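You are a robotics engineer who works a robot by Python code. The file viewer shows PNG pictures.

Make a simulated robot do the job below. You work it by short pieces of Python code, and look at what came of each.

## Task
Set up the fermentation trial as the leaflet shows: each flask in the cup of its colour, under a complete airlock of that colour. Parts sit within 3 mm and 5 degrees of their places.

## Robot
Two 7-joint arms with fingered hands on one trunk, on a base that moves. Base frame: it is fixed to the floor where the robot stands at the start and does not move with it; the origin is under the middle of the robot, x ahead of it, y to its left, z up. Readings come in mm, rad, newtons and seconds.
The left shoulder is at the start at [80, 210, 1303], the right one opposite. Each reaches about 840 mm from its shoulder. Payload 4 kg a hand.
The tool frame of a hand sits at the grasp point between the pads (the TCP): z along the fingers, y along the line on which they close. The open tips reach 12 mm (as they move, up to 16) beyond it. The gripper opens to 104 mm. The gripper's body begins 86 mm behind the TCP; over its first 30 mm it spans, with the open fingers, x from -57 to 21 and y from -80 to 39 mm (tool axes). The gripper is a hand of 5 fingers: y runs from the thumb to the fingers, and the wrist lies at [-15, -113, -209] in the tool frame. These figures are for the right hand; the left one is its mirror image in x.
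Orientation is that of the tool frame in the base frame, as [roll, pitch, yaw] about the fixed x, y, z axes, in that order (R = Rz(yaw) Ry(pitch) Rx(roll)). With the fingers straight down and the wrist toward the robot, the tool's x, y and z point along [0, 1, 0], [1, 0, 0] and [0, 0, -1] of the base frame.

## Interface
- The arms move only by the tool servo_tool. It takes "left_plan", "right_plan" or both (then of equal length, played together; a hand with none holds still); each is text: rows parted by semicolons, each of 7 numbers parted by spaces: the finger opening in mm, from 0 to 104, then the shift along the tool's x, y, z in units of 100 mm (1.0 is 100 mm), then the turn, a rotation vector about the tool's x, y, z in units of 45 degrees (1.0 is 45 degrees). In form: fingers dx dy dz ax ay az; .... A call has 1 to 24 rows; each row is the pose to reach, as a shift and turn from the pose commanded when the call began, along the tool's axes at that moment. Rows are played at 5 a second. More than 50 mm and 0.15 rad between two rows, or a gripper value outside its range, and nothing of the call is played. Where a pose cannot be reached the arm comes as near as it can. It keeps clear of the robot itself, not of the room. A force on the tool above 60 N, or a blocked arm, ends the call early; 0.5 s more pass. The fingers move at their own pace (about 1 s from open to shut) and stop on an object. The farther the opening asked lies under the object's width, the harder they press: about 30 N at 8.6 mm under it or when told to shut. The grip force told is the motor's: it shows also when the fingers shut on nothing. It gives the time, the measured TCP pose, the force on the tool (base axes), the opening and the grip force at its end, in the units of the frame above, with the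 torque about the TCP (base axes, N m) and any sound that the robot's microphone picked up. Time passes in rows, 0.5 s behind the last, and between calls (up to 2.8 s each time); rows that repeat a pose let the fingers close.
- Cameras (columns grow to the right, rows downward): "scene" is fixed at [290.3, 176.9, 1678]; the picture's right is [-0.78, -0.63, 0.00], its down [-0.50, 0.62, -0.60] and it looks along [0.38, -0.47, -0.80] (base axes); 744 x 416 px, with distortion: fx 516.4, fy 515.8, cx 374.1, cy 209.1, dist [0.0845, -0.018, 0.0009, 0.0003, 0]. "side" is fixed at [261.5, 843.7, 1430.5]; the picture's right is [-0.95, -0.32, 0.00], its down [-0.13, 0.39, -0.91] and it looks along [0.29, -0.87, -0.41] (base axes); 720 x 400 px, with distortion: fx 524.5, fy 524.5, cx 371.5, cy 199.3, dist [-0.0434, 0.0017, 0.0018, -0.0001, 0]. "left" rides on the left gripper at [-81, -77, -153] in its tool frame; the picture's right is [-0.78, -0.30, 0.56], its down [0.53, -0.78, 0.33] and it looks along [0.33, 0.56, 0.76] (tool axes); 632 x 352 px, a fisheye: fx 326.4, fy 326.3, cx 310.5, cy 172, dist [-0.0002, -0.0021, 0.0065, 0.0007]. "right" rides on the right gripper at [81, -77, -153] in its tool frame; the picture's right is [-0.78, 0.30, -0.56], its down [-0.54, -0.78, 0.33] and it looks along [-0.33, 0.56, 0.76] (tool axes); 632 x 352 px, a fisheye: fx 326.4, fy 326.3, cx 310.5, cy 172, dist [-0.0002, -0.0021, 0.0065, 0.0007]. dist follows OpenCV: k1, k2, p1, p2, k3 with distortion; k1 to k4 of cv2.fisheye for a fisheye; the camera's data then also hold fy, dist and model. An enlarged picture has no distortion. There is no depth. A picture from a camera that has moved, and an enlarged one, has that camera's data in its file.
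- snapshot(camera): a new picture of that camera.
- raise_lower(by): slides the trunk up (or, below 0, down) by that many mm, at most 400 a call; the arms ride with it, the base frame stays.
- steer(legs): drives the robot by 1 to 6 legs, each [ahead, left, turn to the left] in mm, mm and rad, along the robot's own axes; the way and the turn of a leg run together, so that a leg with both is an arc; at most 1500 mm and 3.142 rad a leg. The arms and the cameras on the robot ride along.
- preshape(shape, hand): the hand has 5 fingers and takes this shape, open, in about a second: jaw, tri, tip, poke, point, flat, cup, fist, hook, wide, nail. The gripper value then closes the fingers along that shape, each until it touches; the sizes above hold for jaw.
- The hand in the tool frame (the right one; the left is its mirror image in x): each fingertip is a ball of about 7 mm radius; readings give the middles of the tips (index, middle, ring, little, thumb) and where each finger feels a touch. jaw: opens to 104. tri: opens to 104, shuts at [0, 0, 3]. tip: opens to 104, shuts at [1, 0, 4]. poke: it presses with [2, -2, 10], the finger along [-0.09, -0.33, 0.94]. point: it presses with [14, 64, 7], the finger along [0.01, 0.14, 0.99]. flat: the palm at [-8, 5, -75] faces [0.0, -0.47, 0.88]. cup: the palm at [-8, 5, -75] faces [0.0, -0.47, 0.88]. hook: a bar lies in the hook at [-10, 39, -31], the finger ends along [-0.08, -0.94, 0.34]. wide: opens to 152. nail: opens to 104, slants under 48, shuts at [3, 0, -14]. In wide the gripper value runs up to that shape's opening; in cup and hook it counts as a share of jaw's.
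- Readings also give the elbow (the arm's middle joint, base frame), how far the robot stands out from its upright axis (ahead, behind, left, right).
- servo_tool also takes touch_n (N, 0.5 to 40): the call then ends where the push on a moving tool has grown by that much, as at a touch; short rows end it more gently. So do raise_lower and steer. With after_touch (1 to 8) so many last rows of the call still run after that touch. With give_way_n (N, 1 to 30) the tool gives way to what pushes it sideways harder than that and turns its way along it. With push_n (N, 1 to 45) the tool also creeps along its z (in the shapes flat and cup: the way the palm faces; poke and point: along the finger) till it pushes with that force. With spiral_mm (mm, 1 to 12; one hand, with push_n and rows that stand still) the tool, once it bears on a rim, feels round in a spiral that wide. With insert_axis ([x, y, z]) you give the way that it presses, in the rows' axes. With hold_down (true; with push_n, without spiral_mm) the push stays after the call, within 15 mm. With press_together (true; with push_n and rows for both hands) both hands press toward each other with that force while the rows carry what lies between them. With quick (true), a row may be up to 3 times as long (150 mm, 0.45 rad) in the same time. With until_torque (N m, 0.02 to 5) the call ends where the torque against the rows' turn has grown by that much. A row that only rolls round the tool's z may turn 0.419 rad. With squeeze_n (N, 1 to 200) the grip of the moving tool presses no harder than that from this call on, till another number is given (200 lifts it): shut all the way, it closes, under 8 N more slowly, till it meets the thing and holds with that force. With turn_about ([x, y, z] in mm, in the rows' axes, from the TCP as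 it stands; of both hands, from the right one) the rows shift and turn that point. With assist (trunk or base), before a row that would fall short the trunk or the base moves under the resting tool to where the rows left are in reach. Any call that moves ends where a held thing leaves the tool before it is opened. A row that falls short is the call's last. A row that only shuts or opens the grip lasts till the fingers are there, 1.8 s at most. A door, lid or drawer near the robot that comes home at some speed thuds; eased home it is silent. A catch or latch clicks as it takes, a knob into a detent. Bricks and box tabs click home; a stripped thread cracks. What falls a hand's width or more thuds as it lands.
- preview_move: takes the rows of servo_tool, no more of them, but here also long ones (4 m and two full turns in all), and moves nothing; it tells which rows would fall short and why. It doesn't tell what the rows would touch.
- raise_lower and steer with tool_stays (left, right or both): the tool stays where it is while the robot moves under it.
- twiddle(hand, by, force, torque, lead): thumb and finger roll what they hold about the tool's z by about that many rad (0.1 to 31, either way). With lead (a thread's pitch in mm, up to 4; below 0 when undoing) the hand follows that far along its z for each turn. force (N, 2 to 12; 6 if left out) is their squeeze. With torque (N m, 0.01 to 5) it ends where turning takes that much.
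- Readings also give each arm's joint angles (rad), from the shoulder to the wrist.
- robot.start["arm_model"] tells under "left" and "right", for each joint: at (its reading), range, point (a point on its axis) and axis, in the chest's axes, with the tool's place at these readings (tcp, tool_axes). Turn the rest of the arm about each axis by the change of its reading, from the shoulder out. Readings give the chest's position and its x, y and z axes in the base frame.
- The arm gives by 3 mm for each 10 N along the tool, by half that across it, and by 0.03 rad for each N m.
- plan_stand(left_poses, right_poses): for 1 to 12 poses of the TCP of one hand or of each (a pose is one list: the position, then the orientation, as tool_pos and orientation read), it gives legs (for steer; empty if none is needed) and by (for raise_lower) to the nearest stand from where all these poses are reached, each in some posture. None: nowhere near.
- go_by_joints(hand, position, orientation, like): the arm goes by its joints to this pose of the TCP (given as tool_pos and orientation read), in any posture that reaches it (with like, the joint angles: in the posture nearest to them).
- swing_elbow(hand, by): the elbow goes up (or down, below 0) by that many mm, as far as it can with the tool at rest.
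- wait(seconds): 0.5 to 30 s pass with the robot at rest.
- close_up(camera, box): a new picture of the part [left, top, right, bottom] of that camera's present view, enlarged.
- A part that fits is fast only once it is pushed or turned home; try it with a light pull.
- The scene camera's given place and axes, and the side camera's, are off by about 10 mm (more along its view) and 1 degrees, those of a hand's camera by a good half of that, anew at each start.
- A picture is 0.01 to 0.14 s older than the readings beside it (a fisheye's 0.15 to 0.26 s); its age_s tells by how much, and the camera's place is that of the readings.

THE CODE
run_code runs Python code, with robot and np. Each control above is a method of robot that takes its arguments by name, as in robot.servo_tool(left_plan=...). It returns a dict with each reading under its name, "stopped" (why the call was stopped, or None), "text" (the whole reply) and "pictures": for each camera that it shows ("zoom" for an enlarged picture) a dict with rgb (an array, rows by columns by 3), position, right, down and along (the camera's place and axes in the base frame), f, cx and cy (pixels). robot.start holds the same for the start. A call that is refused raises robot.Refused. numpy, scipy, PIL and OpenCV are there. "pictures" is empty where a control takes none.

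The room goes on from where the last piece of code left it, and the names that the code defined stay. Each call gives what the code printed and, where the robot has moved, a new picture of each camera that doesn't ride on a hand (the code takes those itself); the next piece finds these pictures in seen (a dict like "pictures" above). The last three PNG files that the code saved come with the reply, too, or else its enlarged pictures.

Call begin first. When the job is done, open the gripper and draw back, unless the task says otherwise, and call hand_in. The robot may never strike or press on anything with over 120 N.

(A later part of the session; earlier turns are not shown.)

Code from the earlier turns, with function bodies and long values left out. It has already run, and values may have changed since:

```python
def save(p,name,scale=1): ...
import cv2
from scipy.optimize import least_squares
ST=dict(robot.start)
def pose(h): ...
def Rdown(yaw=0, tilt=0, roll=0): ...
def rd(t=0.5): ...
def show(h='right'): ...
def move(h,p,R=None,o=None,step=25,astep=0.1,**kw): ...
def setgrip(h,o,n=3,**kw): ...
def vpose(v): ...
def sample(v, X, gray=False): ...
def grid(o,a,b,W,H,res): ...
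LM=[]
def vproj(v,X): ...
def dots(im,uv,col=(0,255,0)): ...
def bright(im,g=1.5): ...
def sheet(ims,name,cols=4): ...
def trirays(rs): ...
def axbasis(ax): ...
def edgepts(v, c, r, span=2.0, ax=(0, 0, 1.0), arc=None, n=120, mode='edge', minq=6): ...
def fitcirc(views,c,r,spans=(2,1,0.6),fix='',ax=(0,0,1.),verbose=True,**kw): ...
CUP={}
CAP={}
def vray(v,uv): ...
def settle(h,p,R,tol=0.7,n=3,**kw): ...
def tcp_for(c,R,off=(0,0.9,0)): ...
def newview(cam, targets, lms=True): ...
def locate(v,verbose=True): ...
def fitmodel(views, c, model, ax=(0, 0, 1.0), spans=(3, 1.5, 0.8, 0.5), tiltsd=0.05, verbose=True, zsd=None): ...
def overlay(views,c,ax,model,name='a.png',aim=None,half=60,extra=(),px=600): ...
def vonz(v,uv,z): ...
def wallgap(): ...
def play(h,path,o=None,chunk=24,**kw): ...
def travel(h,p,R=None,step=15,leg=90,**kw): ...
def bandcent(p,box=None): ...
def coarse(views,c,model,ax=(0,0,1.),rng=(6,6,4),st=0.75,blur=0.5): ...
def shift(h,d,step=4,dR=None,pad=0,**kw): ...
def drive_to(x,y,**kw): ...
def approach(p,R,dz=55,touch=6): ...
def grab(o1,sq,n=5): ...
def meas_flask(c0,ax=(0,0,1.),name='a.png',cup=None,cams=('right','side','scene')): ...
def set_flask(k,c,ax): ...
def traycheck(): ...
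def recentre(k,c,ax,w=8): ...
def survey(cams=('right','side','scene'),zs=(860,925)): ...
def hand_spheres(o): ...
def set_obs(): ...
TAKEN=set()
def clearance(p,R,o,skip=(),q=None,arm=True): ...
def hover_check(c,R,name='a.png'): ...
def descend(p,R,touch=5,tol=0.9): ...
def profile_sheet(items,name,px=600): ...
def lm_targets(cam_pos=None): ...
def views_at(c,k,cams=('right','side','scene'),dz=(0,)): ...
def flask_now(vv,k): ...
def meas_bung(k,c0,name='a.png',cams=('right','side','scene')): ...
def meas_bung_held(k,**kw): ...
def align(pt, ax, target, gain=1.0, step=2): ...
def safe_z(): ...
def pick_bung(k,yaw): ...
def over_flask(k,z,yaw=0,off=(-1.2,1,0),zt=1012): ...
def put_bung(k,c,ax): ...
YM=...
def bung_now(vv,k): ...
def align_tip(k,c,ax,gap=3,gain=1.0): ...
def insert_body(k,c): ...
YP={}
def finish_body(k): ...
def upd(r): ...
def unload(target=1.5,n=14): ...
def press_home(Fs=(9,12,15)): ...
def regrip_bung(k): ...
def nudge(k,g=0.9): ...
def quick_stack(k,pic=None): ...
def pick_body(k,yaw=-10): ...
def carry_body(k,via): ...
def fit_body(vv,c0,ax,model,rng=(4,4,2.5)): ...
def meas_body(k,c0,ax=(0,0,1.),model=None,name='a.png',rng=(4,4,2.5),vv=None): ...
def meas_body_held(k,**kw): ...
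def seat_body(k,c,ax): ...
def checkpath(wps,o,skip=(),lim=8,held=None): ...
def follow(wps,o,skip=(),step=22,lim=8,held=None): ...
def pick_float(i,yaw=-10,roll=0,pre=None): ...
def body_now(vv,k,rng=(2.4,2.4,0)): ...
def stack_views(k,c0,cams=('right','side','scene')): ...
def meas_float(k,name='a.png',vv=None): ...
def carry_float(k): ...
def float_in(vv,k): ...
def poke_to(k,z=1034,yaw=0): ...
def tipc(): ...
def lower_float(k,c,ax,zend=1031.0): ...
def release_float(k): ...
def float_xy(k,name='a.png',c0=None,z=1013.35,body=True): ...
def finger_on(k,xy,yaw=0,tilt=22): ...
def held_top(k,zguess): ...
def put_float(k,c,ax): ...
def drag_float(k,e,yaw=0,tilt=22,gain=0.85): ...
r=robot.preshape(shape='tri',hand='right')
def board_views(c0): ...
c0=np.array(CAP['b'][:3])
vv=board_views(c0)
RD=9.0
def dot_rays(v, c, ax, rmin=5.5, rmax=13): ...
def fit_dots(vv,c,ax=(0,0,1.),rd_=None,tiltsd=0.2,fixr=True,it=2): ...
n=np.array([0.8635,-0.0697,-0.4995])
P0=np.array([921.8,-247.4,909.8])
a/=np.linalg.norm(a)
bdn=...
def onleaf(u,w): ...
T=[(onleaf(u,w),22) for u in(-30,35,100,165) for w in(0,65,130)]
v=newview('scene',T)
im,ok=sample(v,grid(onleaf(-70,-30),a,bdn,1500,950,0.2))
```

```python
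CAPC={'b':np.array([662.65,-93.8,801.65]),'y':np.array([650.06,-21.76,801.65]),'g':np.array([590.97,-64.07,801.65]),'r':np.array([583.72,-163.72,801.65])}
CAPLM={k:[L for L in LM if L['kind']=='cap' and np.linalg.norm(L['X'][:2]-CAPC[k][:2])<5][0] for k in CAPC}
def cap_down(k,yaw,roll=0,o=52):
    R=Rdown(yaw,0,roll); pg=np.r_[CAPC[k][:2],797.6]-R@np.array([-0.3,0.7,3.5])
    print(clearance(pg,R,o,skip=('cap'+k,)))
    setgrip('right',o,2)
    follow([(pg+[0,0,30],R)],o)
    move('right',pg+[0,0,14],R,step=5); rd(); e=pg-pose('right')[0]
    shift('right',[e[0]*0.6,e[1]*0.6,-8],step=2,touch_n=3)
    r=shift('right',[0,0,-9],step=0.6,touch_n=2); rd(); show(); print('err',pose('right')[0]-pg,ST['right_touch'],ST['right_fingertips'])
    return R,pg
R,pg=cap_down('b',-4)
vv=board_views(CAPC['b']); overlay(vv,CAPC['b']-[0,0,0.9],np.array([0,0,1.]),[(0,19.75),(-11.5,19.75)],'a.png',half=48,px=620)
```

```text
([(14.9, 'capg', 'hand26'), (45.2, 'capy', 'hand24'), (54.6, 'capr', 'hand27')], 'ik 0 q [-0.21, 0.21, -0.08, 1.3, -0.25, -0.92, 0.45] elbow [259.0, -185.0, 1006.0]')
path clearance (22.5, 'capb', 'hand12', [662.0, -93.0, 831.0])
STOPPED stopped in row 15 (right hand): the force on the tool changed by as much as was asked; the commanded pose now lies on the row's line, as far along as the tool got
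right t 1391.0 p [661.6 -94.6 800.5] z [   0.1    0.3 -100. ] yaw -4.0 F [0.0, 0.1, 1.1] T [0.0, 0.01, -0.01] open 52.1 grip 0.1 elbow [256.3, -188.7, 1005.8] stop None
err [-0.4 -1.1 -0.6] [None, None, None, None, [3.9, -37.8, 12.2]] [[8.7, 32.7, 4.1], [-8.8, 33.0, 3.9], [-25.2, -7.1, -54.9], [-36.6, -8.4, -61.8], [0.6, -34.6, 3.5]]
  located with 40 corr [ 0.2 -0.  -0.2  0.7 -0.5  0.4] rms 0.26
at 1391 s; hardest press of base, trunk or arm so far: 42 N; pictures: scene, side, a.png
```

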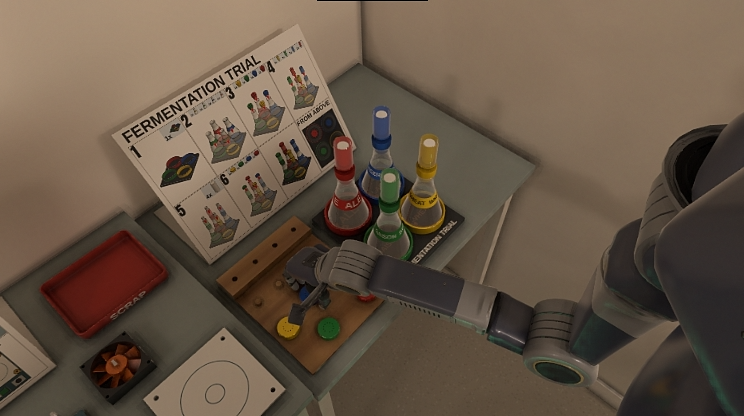

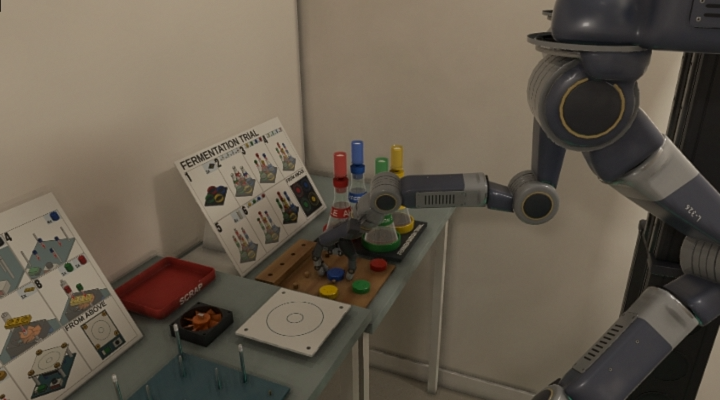

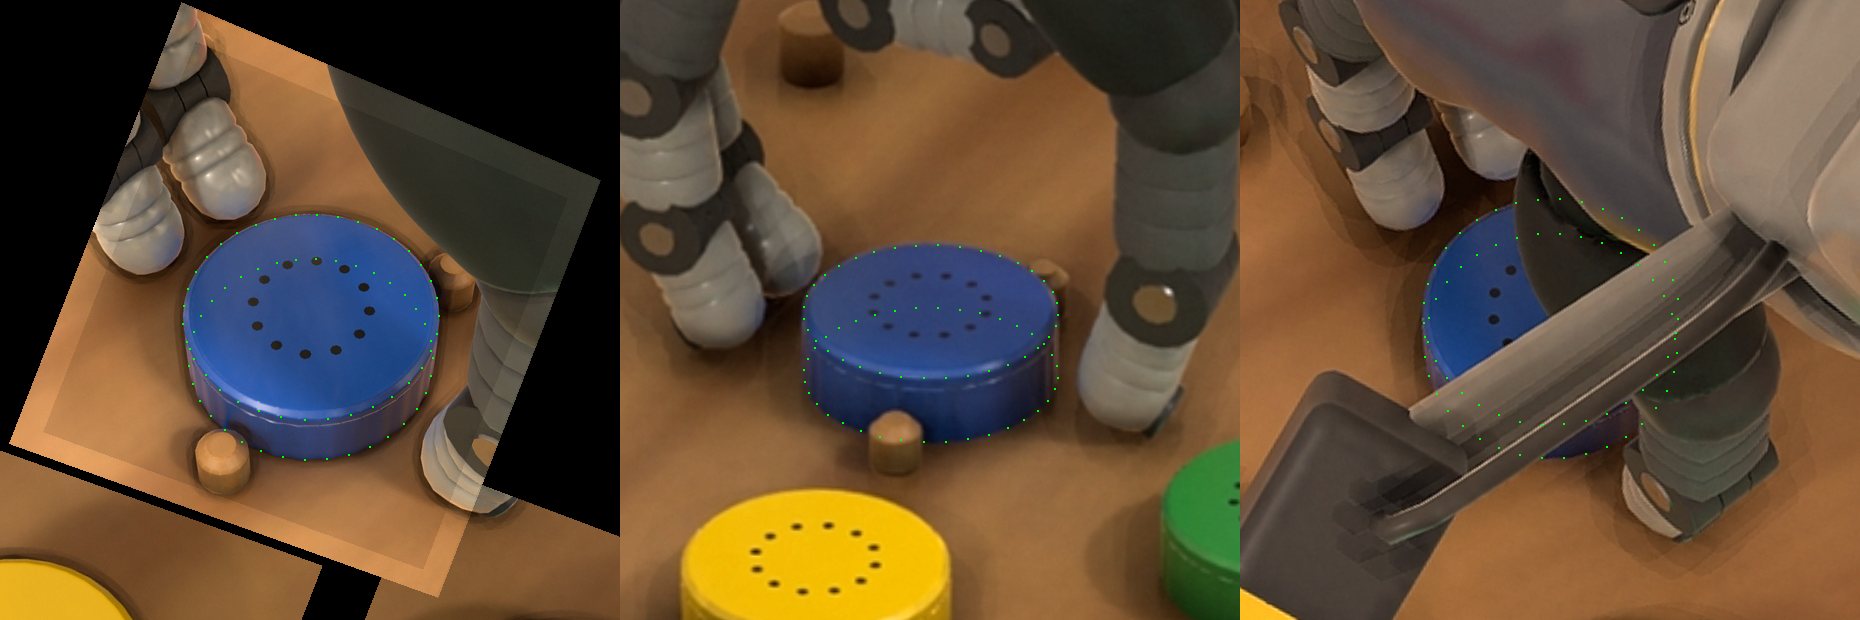

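```python
def cap_take(k,sq=10):
    f=ST['right_mean force'][2]
    shift('right',[0,0,0.7+max(f,0)*0.4],step=0.5)
    grab(46,sq,n=7)
    shift('right',[0,0,8],step=2,touch_n=6); shift('right',[0,0,45],step=9); rd(); show(); assert 30<ST['right_opening']<44
    TAKEN.add(('cap',k)); set_obs(); CAPLM[k]['gone']=True
    p,R=pose('right'); c0=p+R@np.array([-0.3,0.7,0.2]); vv=board_views(c0)
    c,ax=fit_dots(vv,c0)
    overlay(vv,c-0.9*ax,ax,[(0,19.75),(-11.7,19.75)],'a.png',half=48,px=620); print('in tool',R.T@(c-p),R.T@ax)
    return c,ax
c,ax=cap_take('b')
```

```text
grab open 32.2 grip 9.4 touch [[7.0, 17.9, 3.7], [-6.2, 18.2, 3.4], None, None, [-0.4, -18.5, 3.5]] tips [[9.3, 22.6, 4.1], [-8.8, 22.0, 3.4], [0.7, -24.9, 2.5]] F [0.0, 0.9, 0.0]
right t 1398.6 p [660.9 -92.7 855.9] z [   0.1    0.2 -100. ] yaw -4.0 F [0.4, -0.2, -0.2] T [0.01, 0.02, -0.01] open 32.0 grip 9.2 elbow [263.1, -181.2, 1005.1] stop None
  located with 38 corr [ 0.5 -0.7 -0.9 -0.1  0.6  0. ] rms 0.42
  dots [661.76, -92.74, 856.2] tilt [0.65, 1.55] r 9.0 phase 7.6 {'right': '12/12', 'side': '12/12', 'scene': '2/3'} med 0.03
in tool [ 0.   0.9 -0.3] [ 0.  0. -1.]
at 1399 s; hardest press of base, trunk or arm so far: 42 N; pictures: scene, side, a.png
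```

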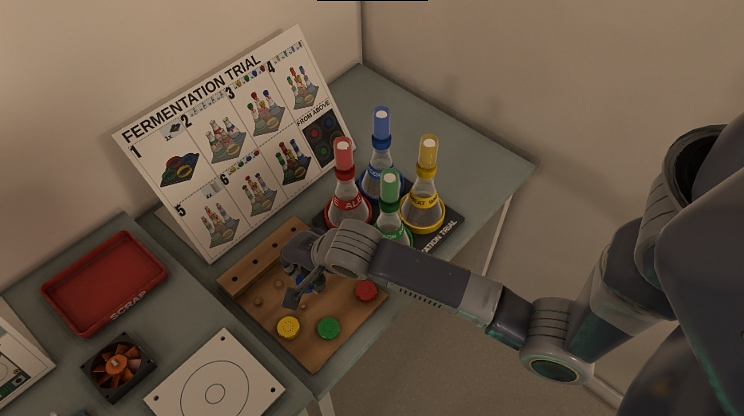

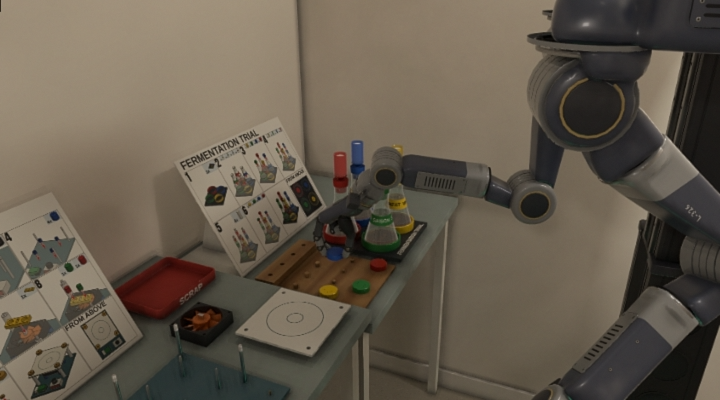

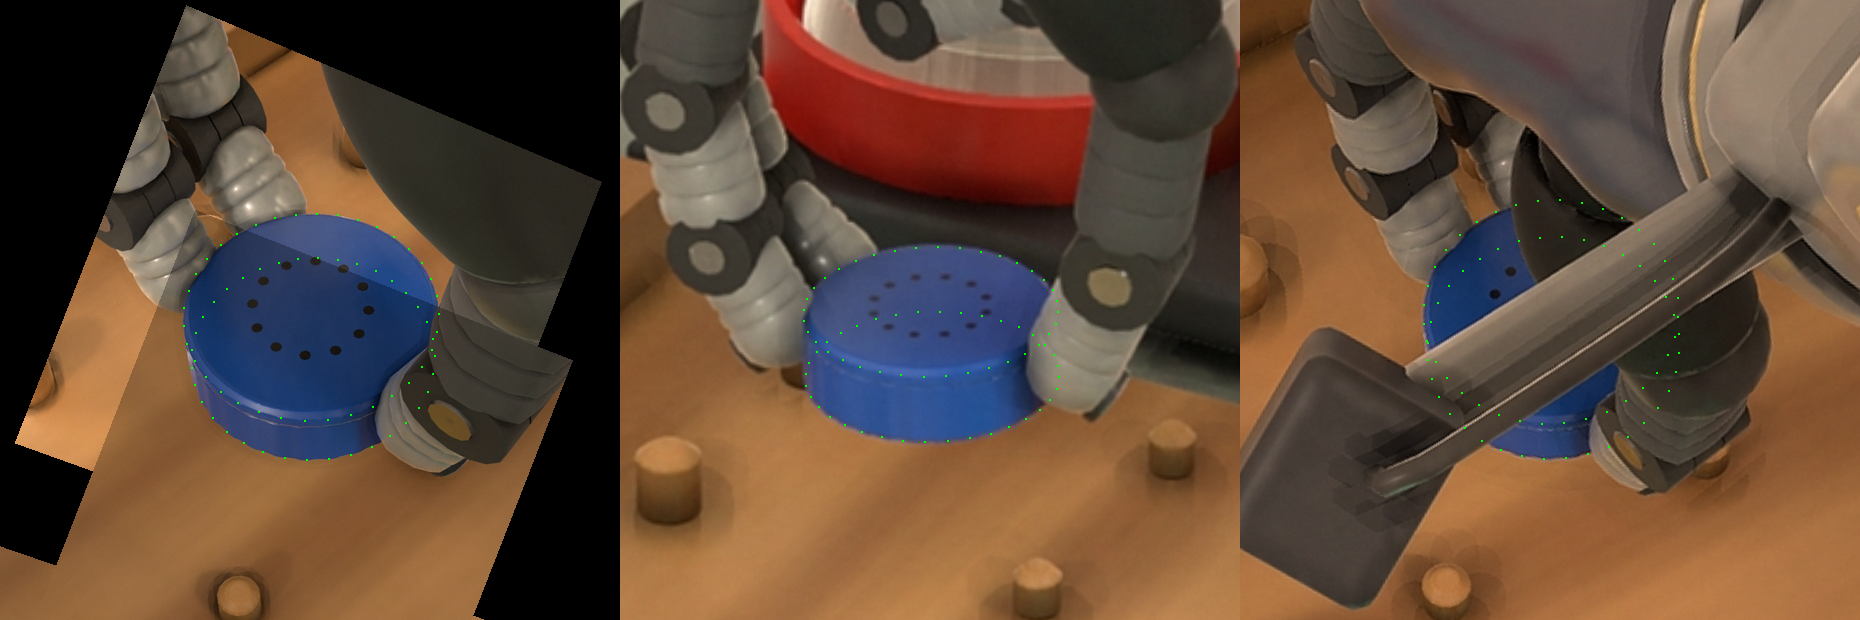

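```python
def meas_cap(k,name='a.png',body=True):
    p,R=pose('right'); c0=p+R@np.array([0,0.9,-0.3]); vv=stack_views(k,c0+[0,0,10])
    c,ax=fit_dots(vv,c0)
    b=body_low(vv,k) if body else YP[k][0]
    overlay(vv,c-0.9*ax,ax,[(0,19.75),(-11.7,19.75)],name,aim=c-[0,0,22],half=48,extra=[(b,16.4)],px=620)
    print('cap bottom err',(c-ax*12.6)[:2]-b[:2],'top above rim',round(c[2]-1019.1,2)); return c,ax,vv
def body_low(vv,k):
    c0=np.r_[YP[k][0][:2],1019.1]; M=[YM[3],(-65.6,19.3,dict(arc=(-0.3,0.3))),(-82.7,18.55,dict(arc=(0.1,1),minq=3)),(-20,16.4,dict(arc=(-0.15,0.15))),(-35,16.4,dict(arc=(-0.15,0.15)))]
    M=[YM[2],YM[3],(-65.6,19.3,dict(arc=(-0.3,0.3))),(-82.7,18.55,dict(arc=(0.1,1),minq=3))]
    c=coarse(vv,c0,M,rng=(2.4,2.4,0),st=0.4,blur=0.35); c,ax=fitmodel(vv,c,M,spans=(0.8,0.5),tiltsd=0.001,zsd=0.1); YP[k]=(c,ax); print('  body',k,'err to cup',c[:2]-CUP[k][:2]); return c
print(YM)
def carry_cap(k,yaw,pre=()):
    R=Rdown(yaw); p=np.r_[YP[k][0][:2],1062]-R@np.array([0,0.9,-0.3]); p0,R0=pose('right'); y1=max(p0[1],-95)
    follow(list(pre)+[([max(p0[0],640),y1,940],R0 if not pre else pre[-1][1]),([670,y1,1062],Rdown(-10)),(p,R)],36,step=18,held=(12.6,20))
    move('right',p-[0,0,24],R,step=4); rd(1); show(); print(ST['right_joint angles'])
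    return meas_cap(k)
c,ax,vv=carry_cap('b',-15.7)
```

```text
[(0, 16.4, {'arc': (-1, 0.0)}), (-0.55, 14.8, {'arc': (-1, 0.0), 'maxspan': 0.6}), (-56.8, 16.4, {'arc': (0.1, 1), 'minq': 4}), (-53.4, 16.4, {'arc': (0.1, 1), 'minq': 4, 'maxspan': 1})]
path clearance (29.1, 'Fb', 'held', [708.0, -355.0, 1062.0])
right t 1412.0 p [ 712.  -381.  1036.9] z [   0.2   -0.  -100. ] yaw -15.5 F [-0.4, 0.8, -0.1] T [0.0, -0.01, 0.01] open 31.6 grip 9.7 elbow [390.2, -244.6, 1060.0] stop None
[0.3, 0.71, 0.178, 1.464, 0.01, -1.529, -0.204]
  located with 20 corr [ 0.1  0.3 -0.2  0.7 -0.   0.2] rms 0.42
  dots [712.12, -380.53, 1037.83] tilt [0.46, -0.12] r 9.0 phase -3.0 {'right': '12/12', 'side': '10/10', 'scene': '12/12'} med 0.17
  model [712.58, -379.48, 1019.09] tilt deg [0.11, -0.01] inliers {0: '48/50', 1: '56/56', 2: '24/24', 3: '50/50', 10: '5/13', 11: '41/45', 12: '18/20', 13: '53/53', 20: '56/56', 21: '56/56', 22: '18/22', 23: '54/54'}
  body b err to cup [-0.   1.1]
cap bottom err [-0.6 -1. ] top above rim 18.73
at 1412 s; hardest press of base, trunk or arm so far: 42 N; pictures: scene, side, a.png
```

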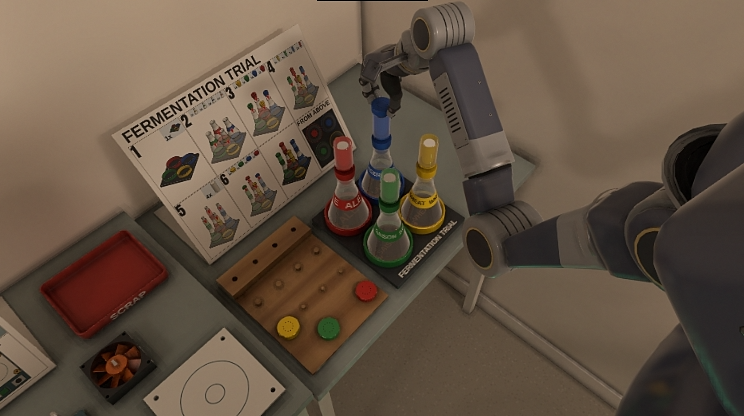

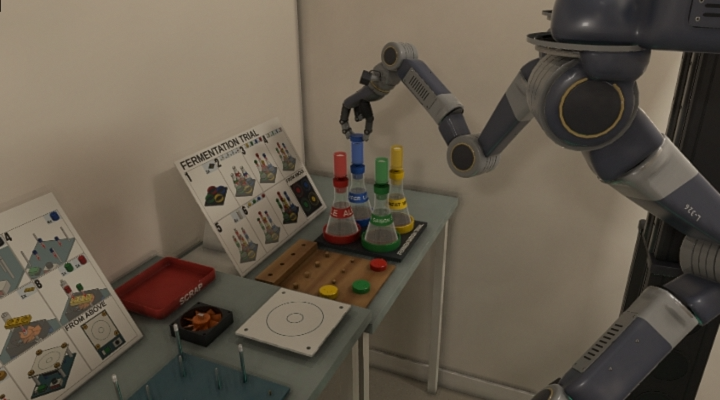

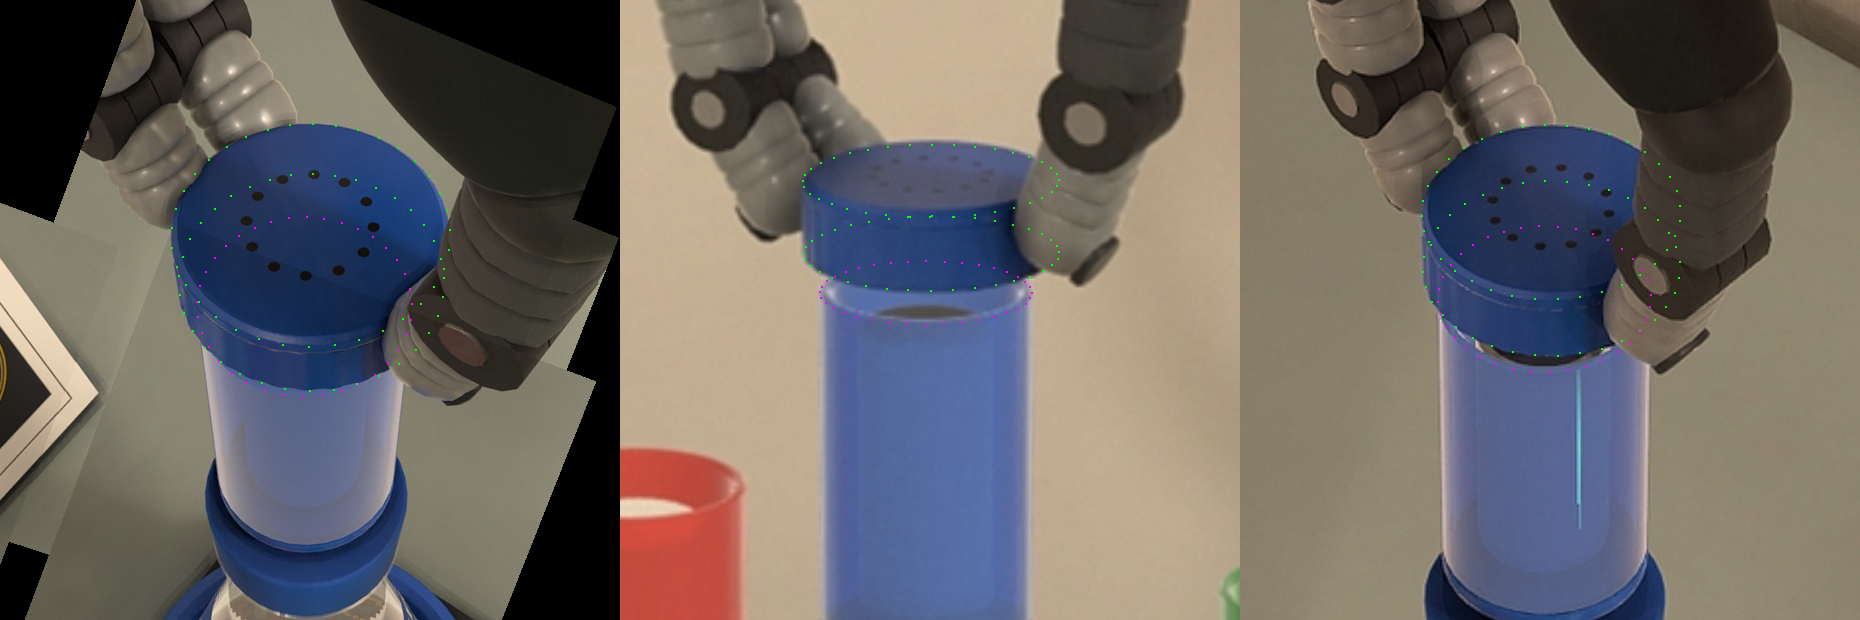

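```python
b=YP['b'][0]
align(c-ax*12.6,ax,np.r_[b[:2],1020.8],step=0.8); rd()
c,ax,vv=meas_cap('b')
```

```text
located with 18 corr [ 0.2 -0.4 -0.1  0.7 -0.4  0. ] rms 0.37
  dots [711.62, -378.43, 1033.25] tilt [0.11, 0.69] r 9.0 phase -2.7 {'right': '12/12', 'side': '12/12', 'scene': '12/12'} med 0.16
  model [712.6, -379.59, 1018.95] tilt deg [0.09, -0.01] inliers {0: '50/52', 1: '56/56', 2: '24/24', 3: '54/54', 10: '7/22', 11: '35/41', 12: '18/20', 13: '49/49', 20: '56/56', 21: '53/54', 22: '18/21', 23: '54/54'}
  body b err to cup [-0.  1.]
cap bottom err [-1.  1.] top above rim 14.15
at 1414 s; hardest press of base, trunk or arm so far: 42 N; pictures: scene, side, a.png
```

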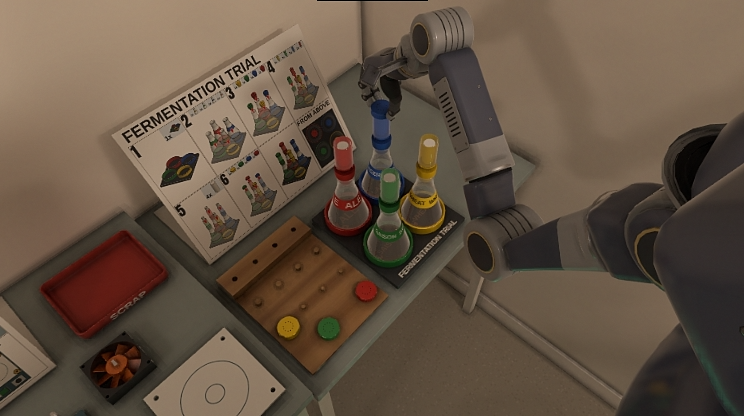

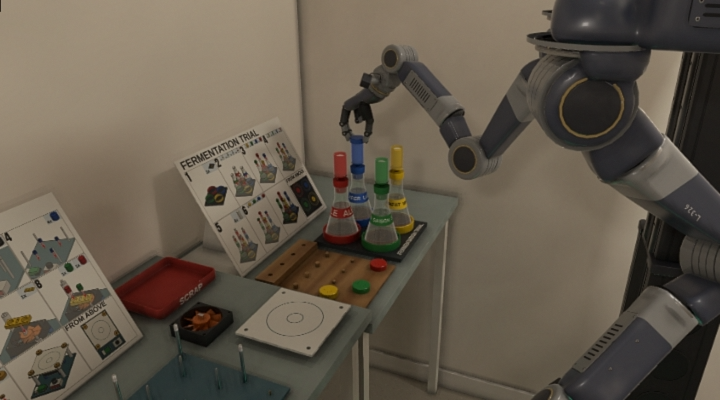

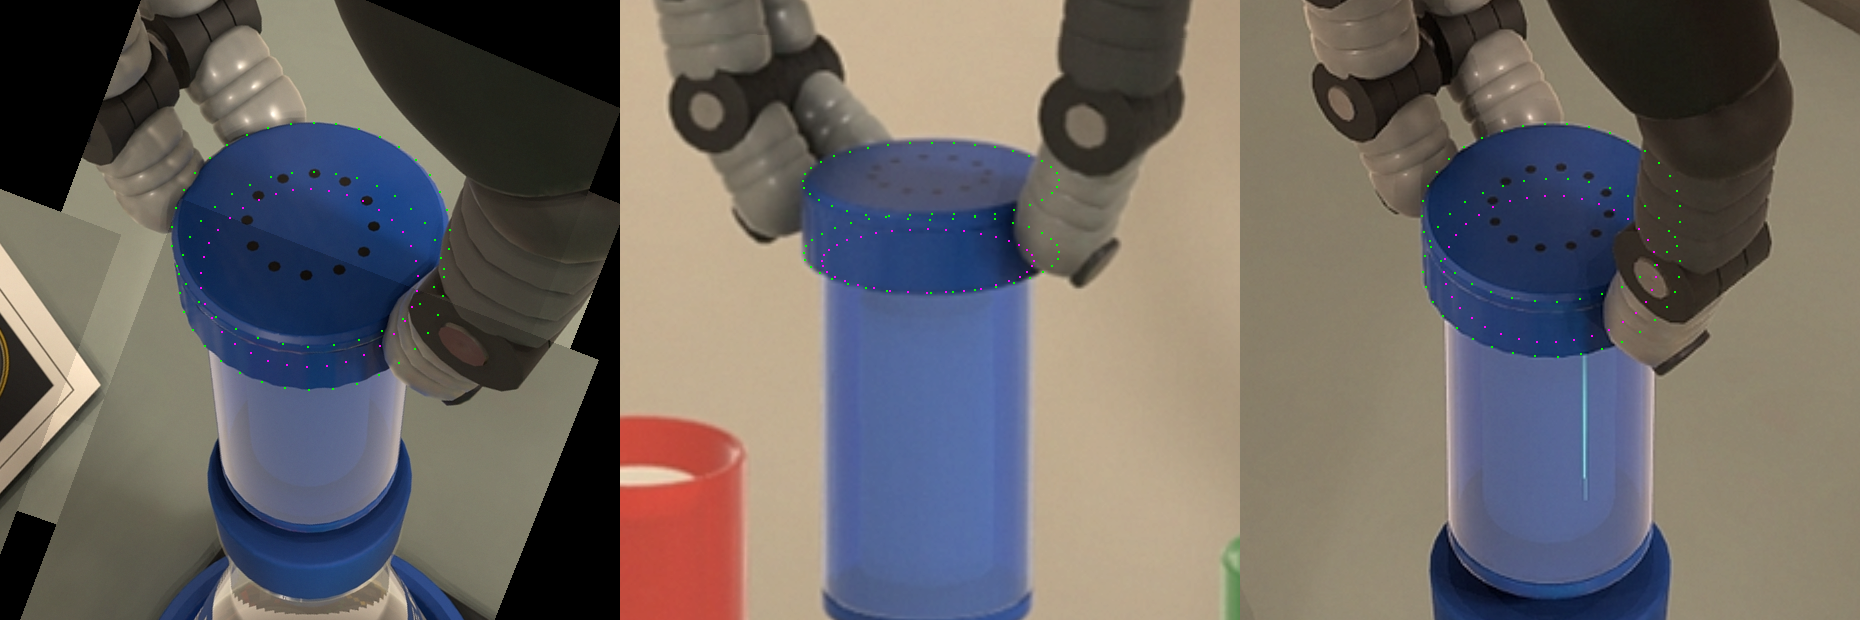

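```python
def refine_cap(k,c,ax,n=4,tol=0.55,zb=1020.6):
    for i in range(n):
        e=(c-ax*12.6)-np.r_[YP[k][0][:2]-[0.15,0],zb]
        if np.linalg.norm(e[:2])<tol: break
        shift('right',[-e[0]*0.7,-e[1]*0.7,-e[2]*0.5],step=0.4,touch_n=2); rd()
        c,ax,vv=meas_cap(k,'b.png')
    return c,ax
c,ax=refine_cap('b',c,ax)
r=shift('right',[0,0,-12],step=0.6,touch_n=2); rd(); show(); print(ST['right_mean force'])
c,ax,vv=meas_cap('b')
```

```text
located with 19 corr [ 0.4  0.1 -0.4 -1.2  0.7  0.3] rms 0.33
  dots [712.51, -378.25, 1033.97] tilt [-0.76, 1.13] r 9.0 phase -3.3 {'right': '12/12', 'side': '12/12', 'scene': '12/13'} med 0.09
  model [712.33, -379.35, 1019.22] tilt deg [0.02, -0.01] inliers {0: '50/53', 1: '56/56', 2: '24/24', 3: '51/52', 10: '11/20', 11: '42/46', 12: '14/20', 13: '52/52', 20: '56/56', 21: '55/55', 22: '17/21', 23: '54/54'}
  body b err to cup [-0.3  1.2]
cap bottom err [0.3 0.8] top above rim 14.87
  located with 18 corr [-0.1 -0.2  0.  -1.1  1.1  0.7] rms 0.31
  dots [712.47, -379.19, 1033.45] tilt [-0.67, 1.13] r 9.0 phase -3.3 {'right': '12/12', 'side': '12/12', 'scene': '12/12'} med 0.1
  model [712.56, -379.49, 1019.07] tilt deg [0.13, -0.02] inliers {0: '48/52', 1: '56/56', 2: '24/24', 3: '52/52', 10: '16/23', 11: '38/41', 12: '14/20', 13: '46/48', 20: '56/56', 21: '56/56', 22: '17/21', 23: '54/54'}
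  body b err to cup [-0.1  1. ]
cap bottom err [0.1 0.1] top above rim 14.35
STOPPED stopped in row 22 (right hand): the force on the tool changed by as much as was asked; the commanded pose now lies on the row's line, as far along as the tool got
right t 1423.1 p [ 711.9 -381.1 1020.5] z [   0.7   -0.5 -100. ] yaw -15.4 F [-1.1, 0.5, 1.5] T [-0.02, 0.01, -0.01] open 32.3 grip 10.0 elbow [382.9, -240.6, 1055.0] stop None
[-0.07, 0.35, 1.04]
  located with 15 corr [ 0.2 -0.3 -0.1 -0.1 -0.2  0.4] rms 0.3
  dots [711.82, -380.45, 1022.69] tilt [-0.37, 0.12] r 9.0 phase -3.9 {'right': '12/12', 'side': '12/12', 'scene': '12/13'} med 0.1
  model [712.52, -379.56, 1019.08] tilt deg [0.01, -0.02] inliers {0: '51/52', 1: '56/56', 2: '24/24', 3: '54/54', 10: '5/12', 11: '40/43', 12: '17/20', 13: '53/53', 20: '56/56', 21: '56/56', 22: '18/22', 23: '55/55'}
  body b err to cup [-0.1  1. ]
cap bottom err [-0.6 -0.9] top above rim 3.59
at 1423 s; hardest press of base, trunk or arm so far: 42 N; pictures: scene, side, b.png, a.png
```

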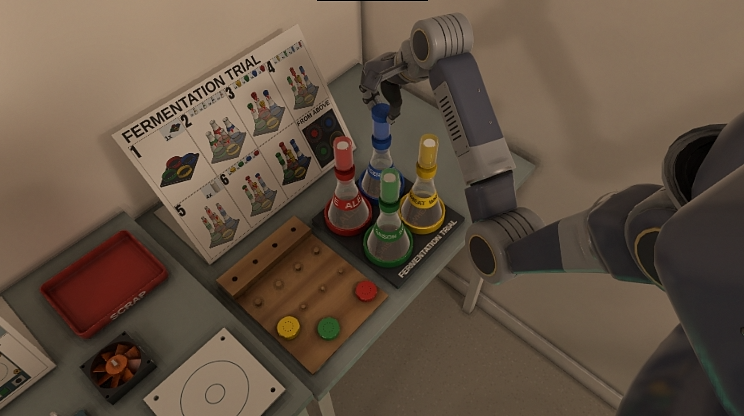

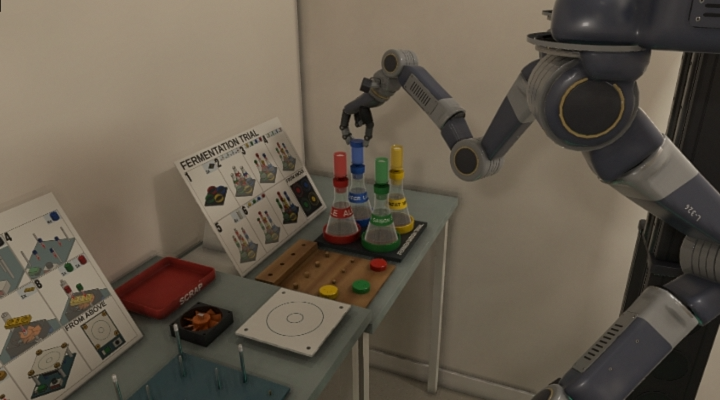

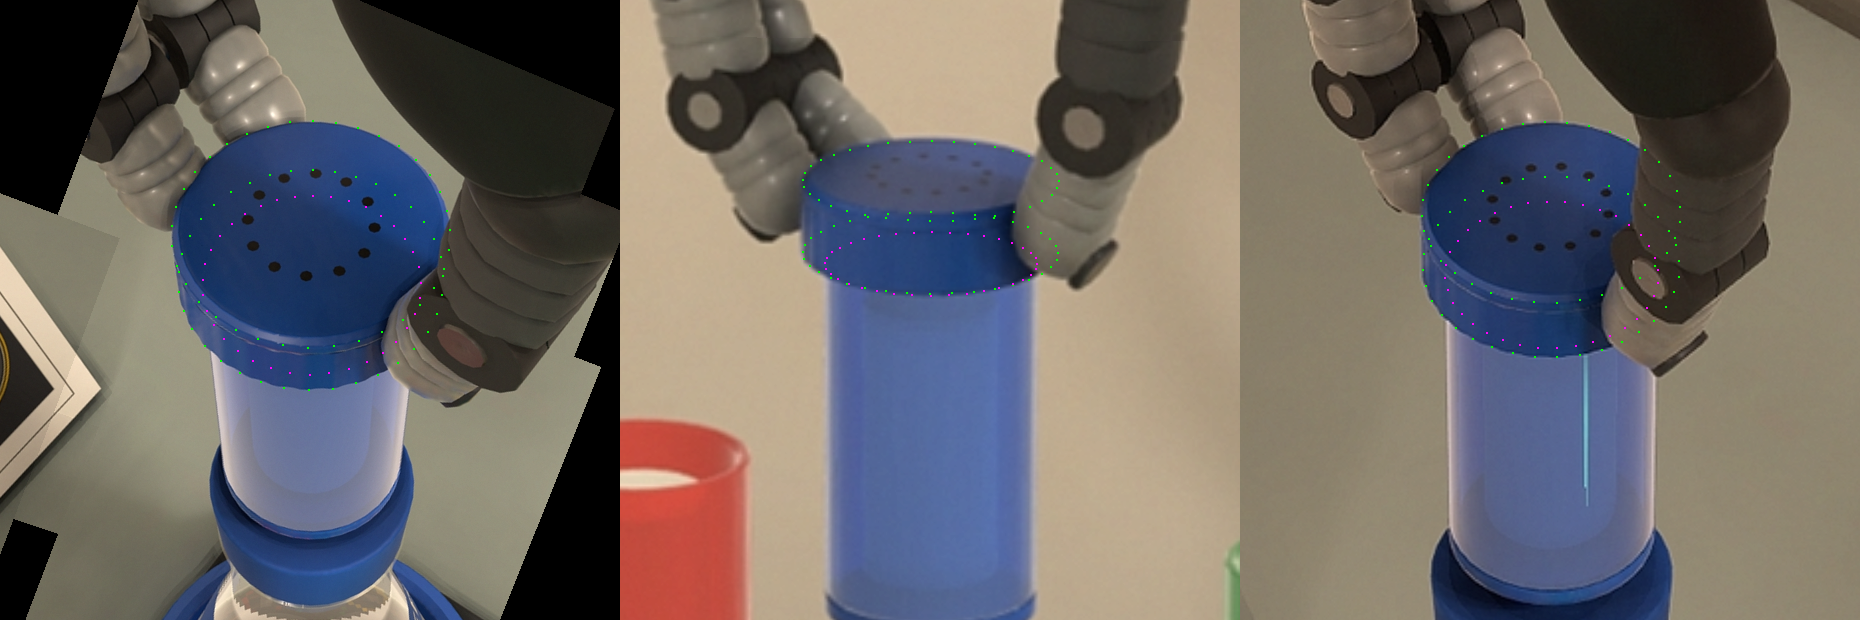

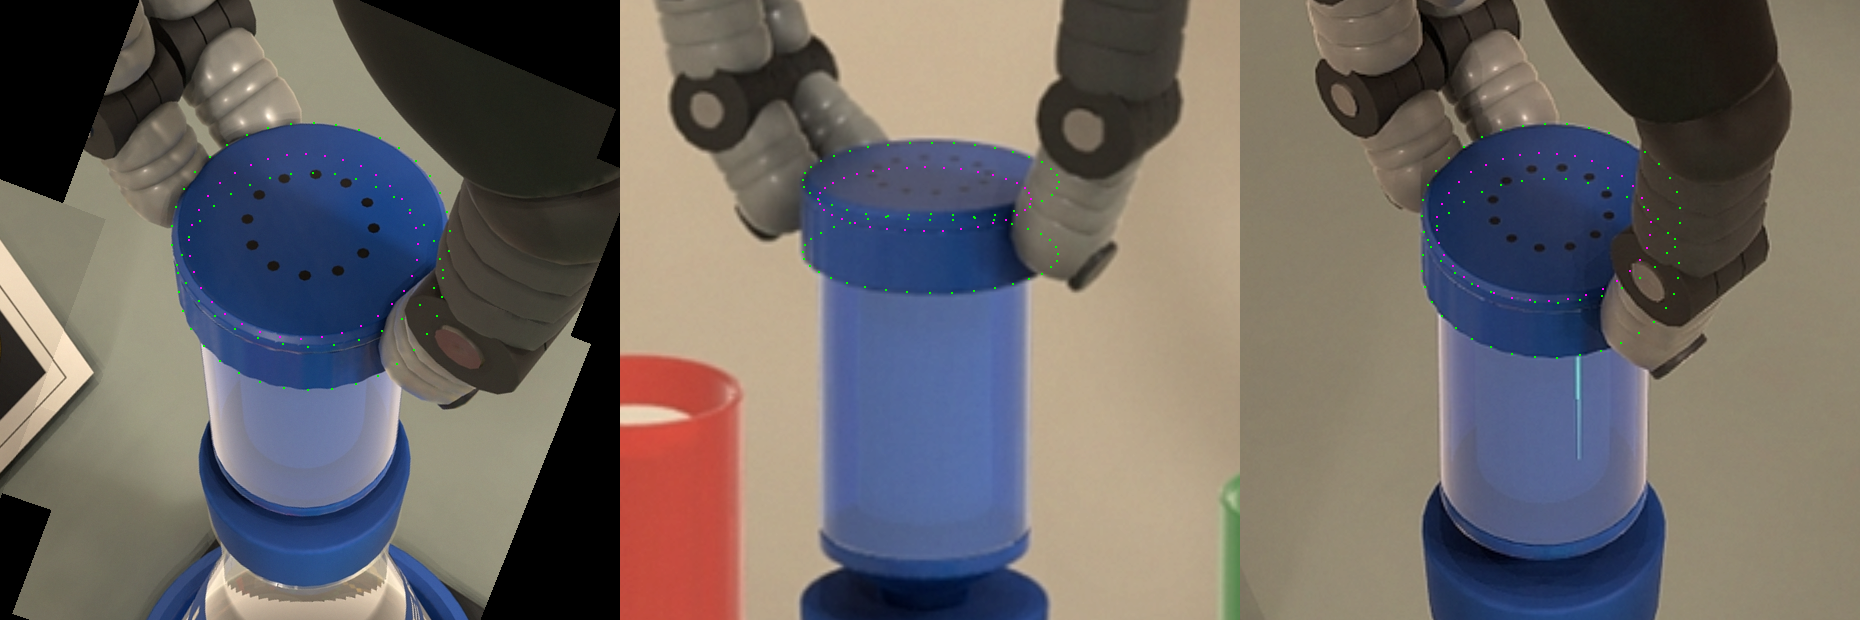

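```python
def step_press(Fmax=9,dz=1.0,n=14,lat=2.5):
    z0=pose('right')[0][2]
    for i in range(n):
        r=shift('right',[0,0,-dz],step=0.5); h=r.get('heard'); r=rd(); h=h or r.get('heard'); f=ST['right_mean force']; print('  ',i,pose('right')[0],f,ST['right_opening'])
        if h: return True
        if f[2]>Fmax or np.hypot(f[0],f[1])>lat: break
    return False
shift('right',[0.4,0.5,0],step=0.3)
print(step_press(8))
c,ax,vv=meas_cap('b')
```

```text
0 [ 712.4 -379.3 1020.1] [-0.26, -0.44, 2.14] 32.2
   1 [ 712.  -379.6 1020. ] [0.36, -0.17, 2.28] 32.2
   2 [ 711.9 -379.7 1019.9] [0.57, -0.2, 3.48] 32.2
   3 [ 712.9 -379.7 1019.9] [-0.39, -0.88, 5.3] 32.2
   4 [ 712.7 -379.8 1019.7] [0.12, -0.5, 6.13] 32.3
   5 [ 712.8 -379.6 1019.5] [-0.6, -1.02, 6.82] 33.0
   6 [ 713.7 -378.7 1018.3] [-0.92, -0.76, 7.78] 33.1
   7 [ 713.5 -378.8 1018.3] [-0.45, -0.57, 8.94] 32.3
False
  located with 15 corr [-0.1 -0.2  0.6 -0.3 -0.5 -0.9] rms 0.43
  dots [713.15, -379.63, 1022.52] tilt [-0.1, 0.27] r 9.0 phase -3.0 {'right': '12/12', 'side': '12/12', 'scene': '12/12'} med 0.08
  model [712.64, -379.2, 1019.13] tilt deg [0.16, 0.0] inliers {0: '50/52', 1: '56/56', 2: '24/24', 3: '54/54', 10: '22/29', 11: '40/43', 12: '14/20', 13: '47/49', 20: '56/56', 21: '55/55', 22: '18/21', 23: '51/51'}
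  body b err to cup [0.  1.3]
cap bottom err [ 0.5 -0.5] top above rim 3.42
at 1433 s; hardest press of base, trunk or arm so far: 42 N; pictures: scene, side, a.png
```

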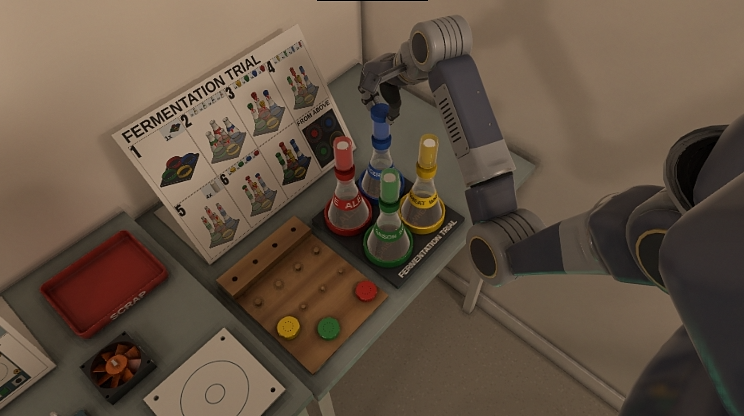

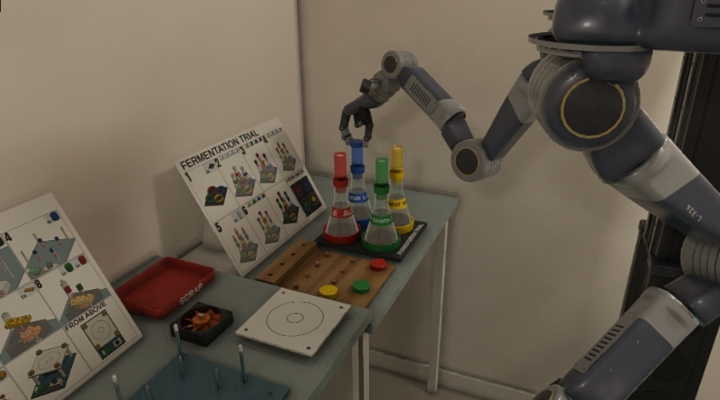

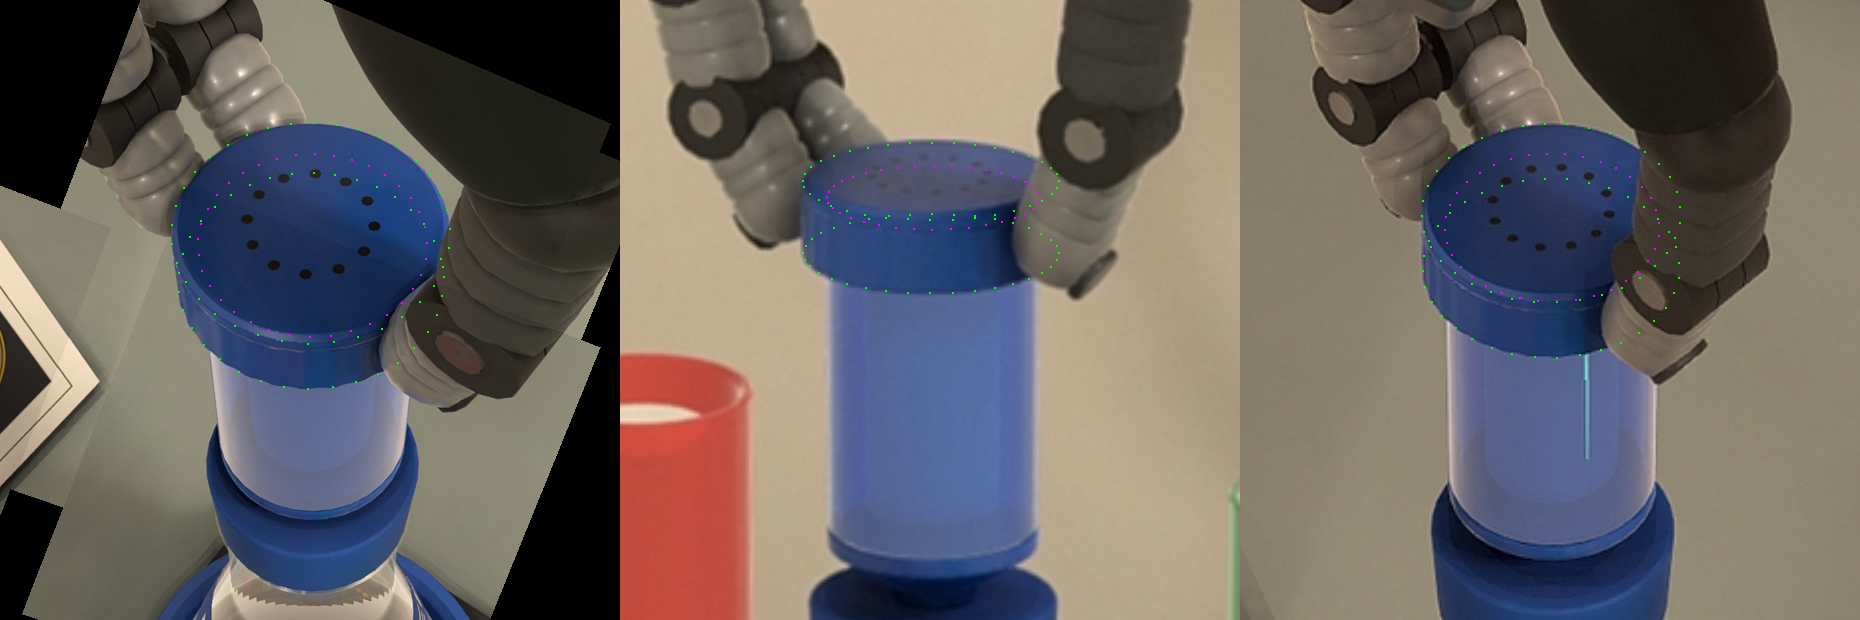

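```python
setgrip('right',0,3,squeeze_n=16); rd(); show()
print(step_press(14,lat=3))
c,ax,vv=meas_cap('b')
```

```text
right t 1434.0 p [ 713.5 -378.7 1018.1] z [   1.4   -0.9 -100. ] yaw -15.7 F [-0.5, -0.6, 8.4] T [0.05, 0.0, 0.01] open 31.9 grip 16.4 elbow [379.4, -238.1, 1053.3] stop None
  HEARD snap at 1434.7
  ! heard: snap
   0 [ 714.  -379.  1017.9] [-1.72, 0.26, 10.52] 31.9
True
  located with 15 corr [-0.1 -0.3  0.6 -0.3 -0.2 -1. ] rms 0.43
  dots [713.62, -379.87, 1022.57] tilt [0.2, 0.1] r 9.0 phase -3.0 {'right': '12/12', 'side': '12/12', 'scene': '12/12'} med 0.06
  model [713.09, -379.35, 1019.21] tilt deg [0.32, -0.01] inliers {0: '50/52', 1: '56/56', 2: '24/24', 3: '54/54', 10: '7/16', 11: '42/47', 12: '12/19', 13: '48/50', 20: '56/56', 21: '55/55', 22: '18/22', 23: '53/53'}
  body b err to cup [0.5 1.2]
cap bottom err [ 0.5 -0.5] top above rim 3.47
at 1435 s; hardest press of base, trunk or arm so far: 42 N; pictures: scene, side, a.png
```

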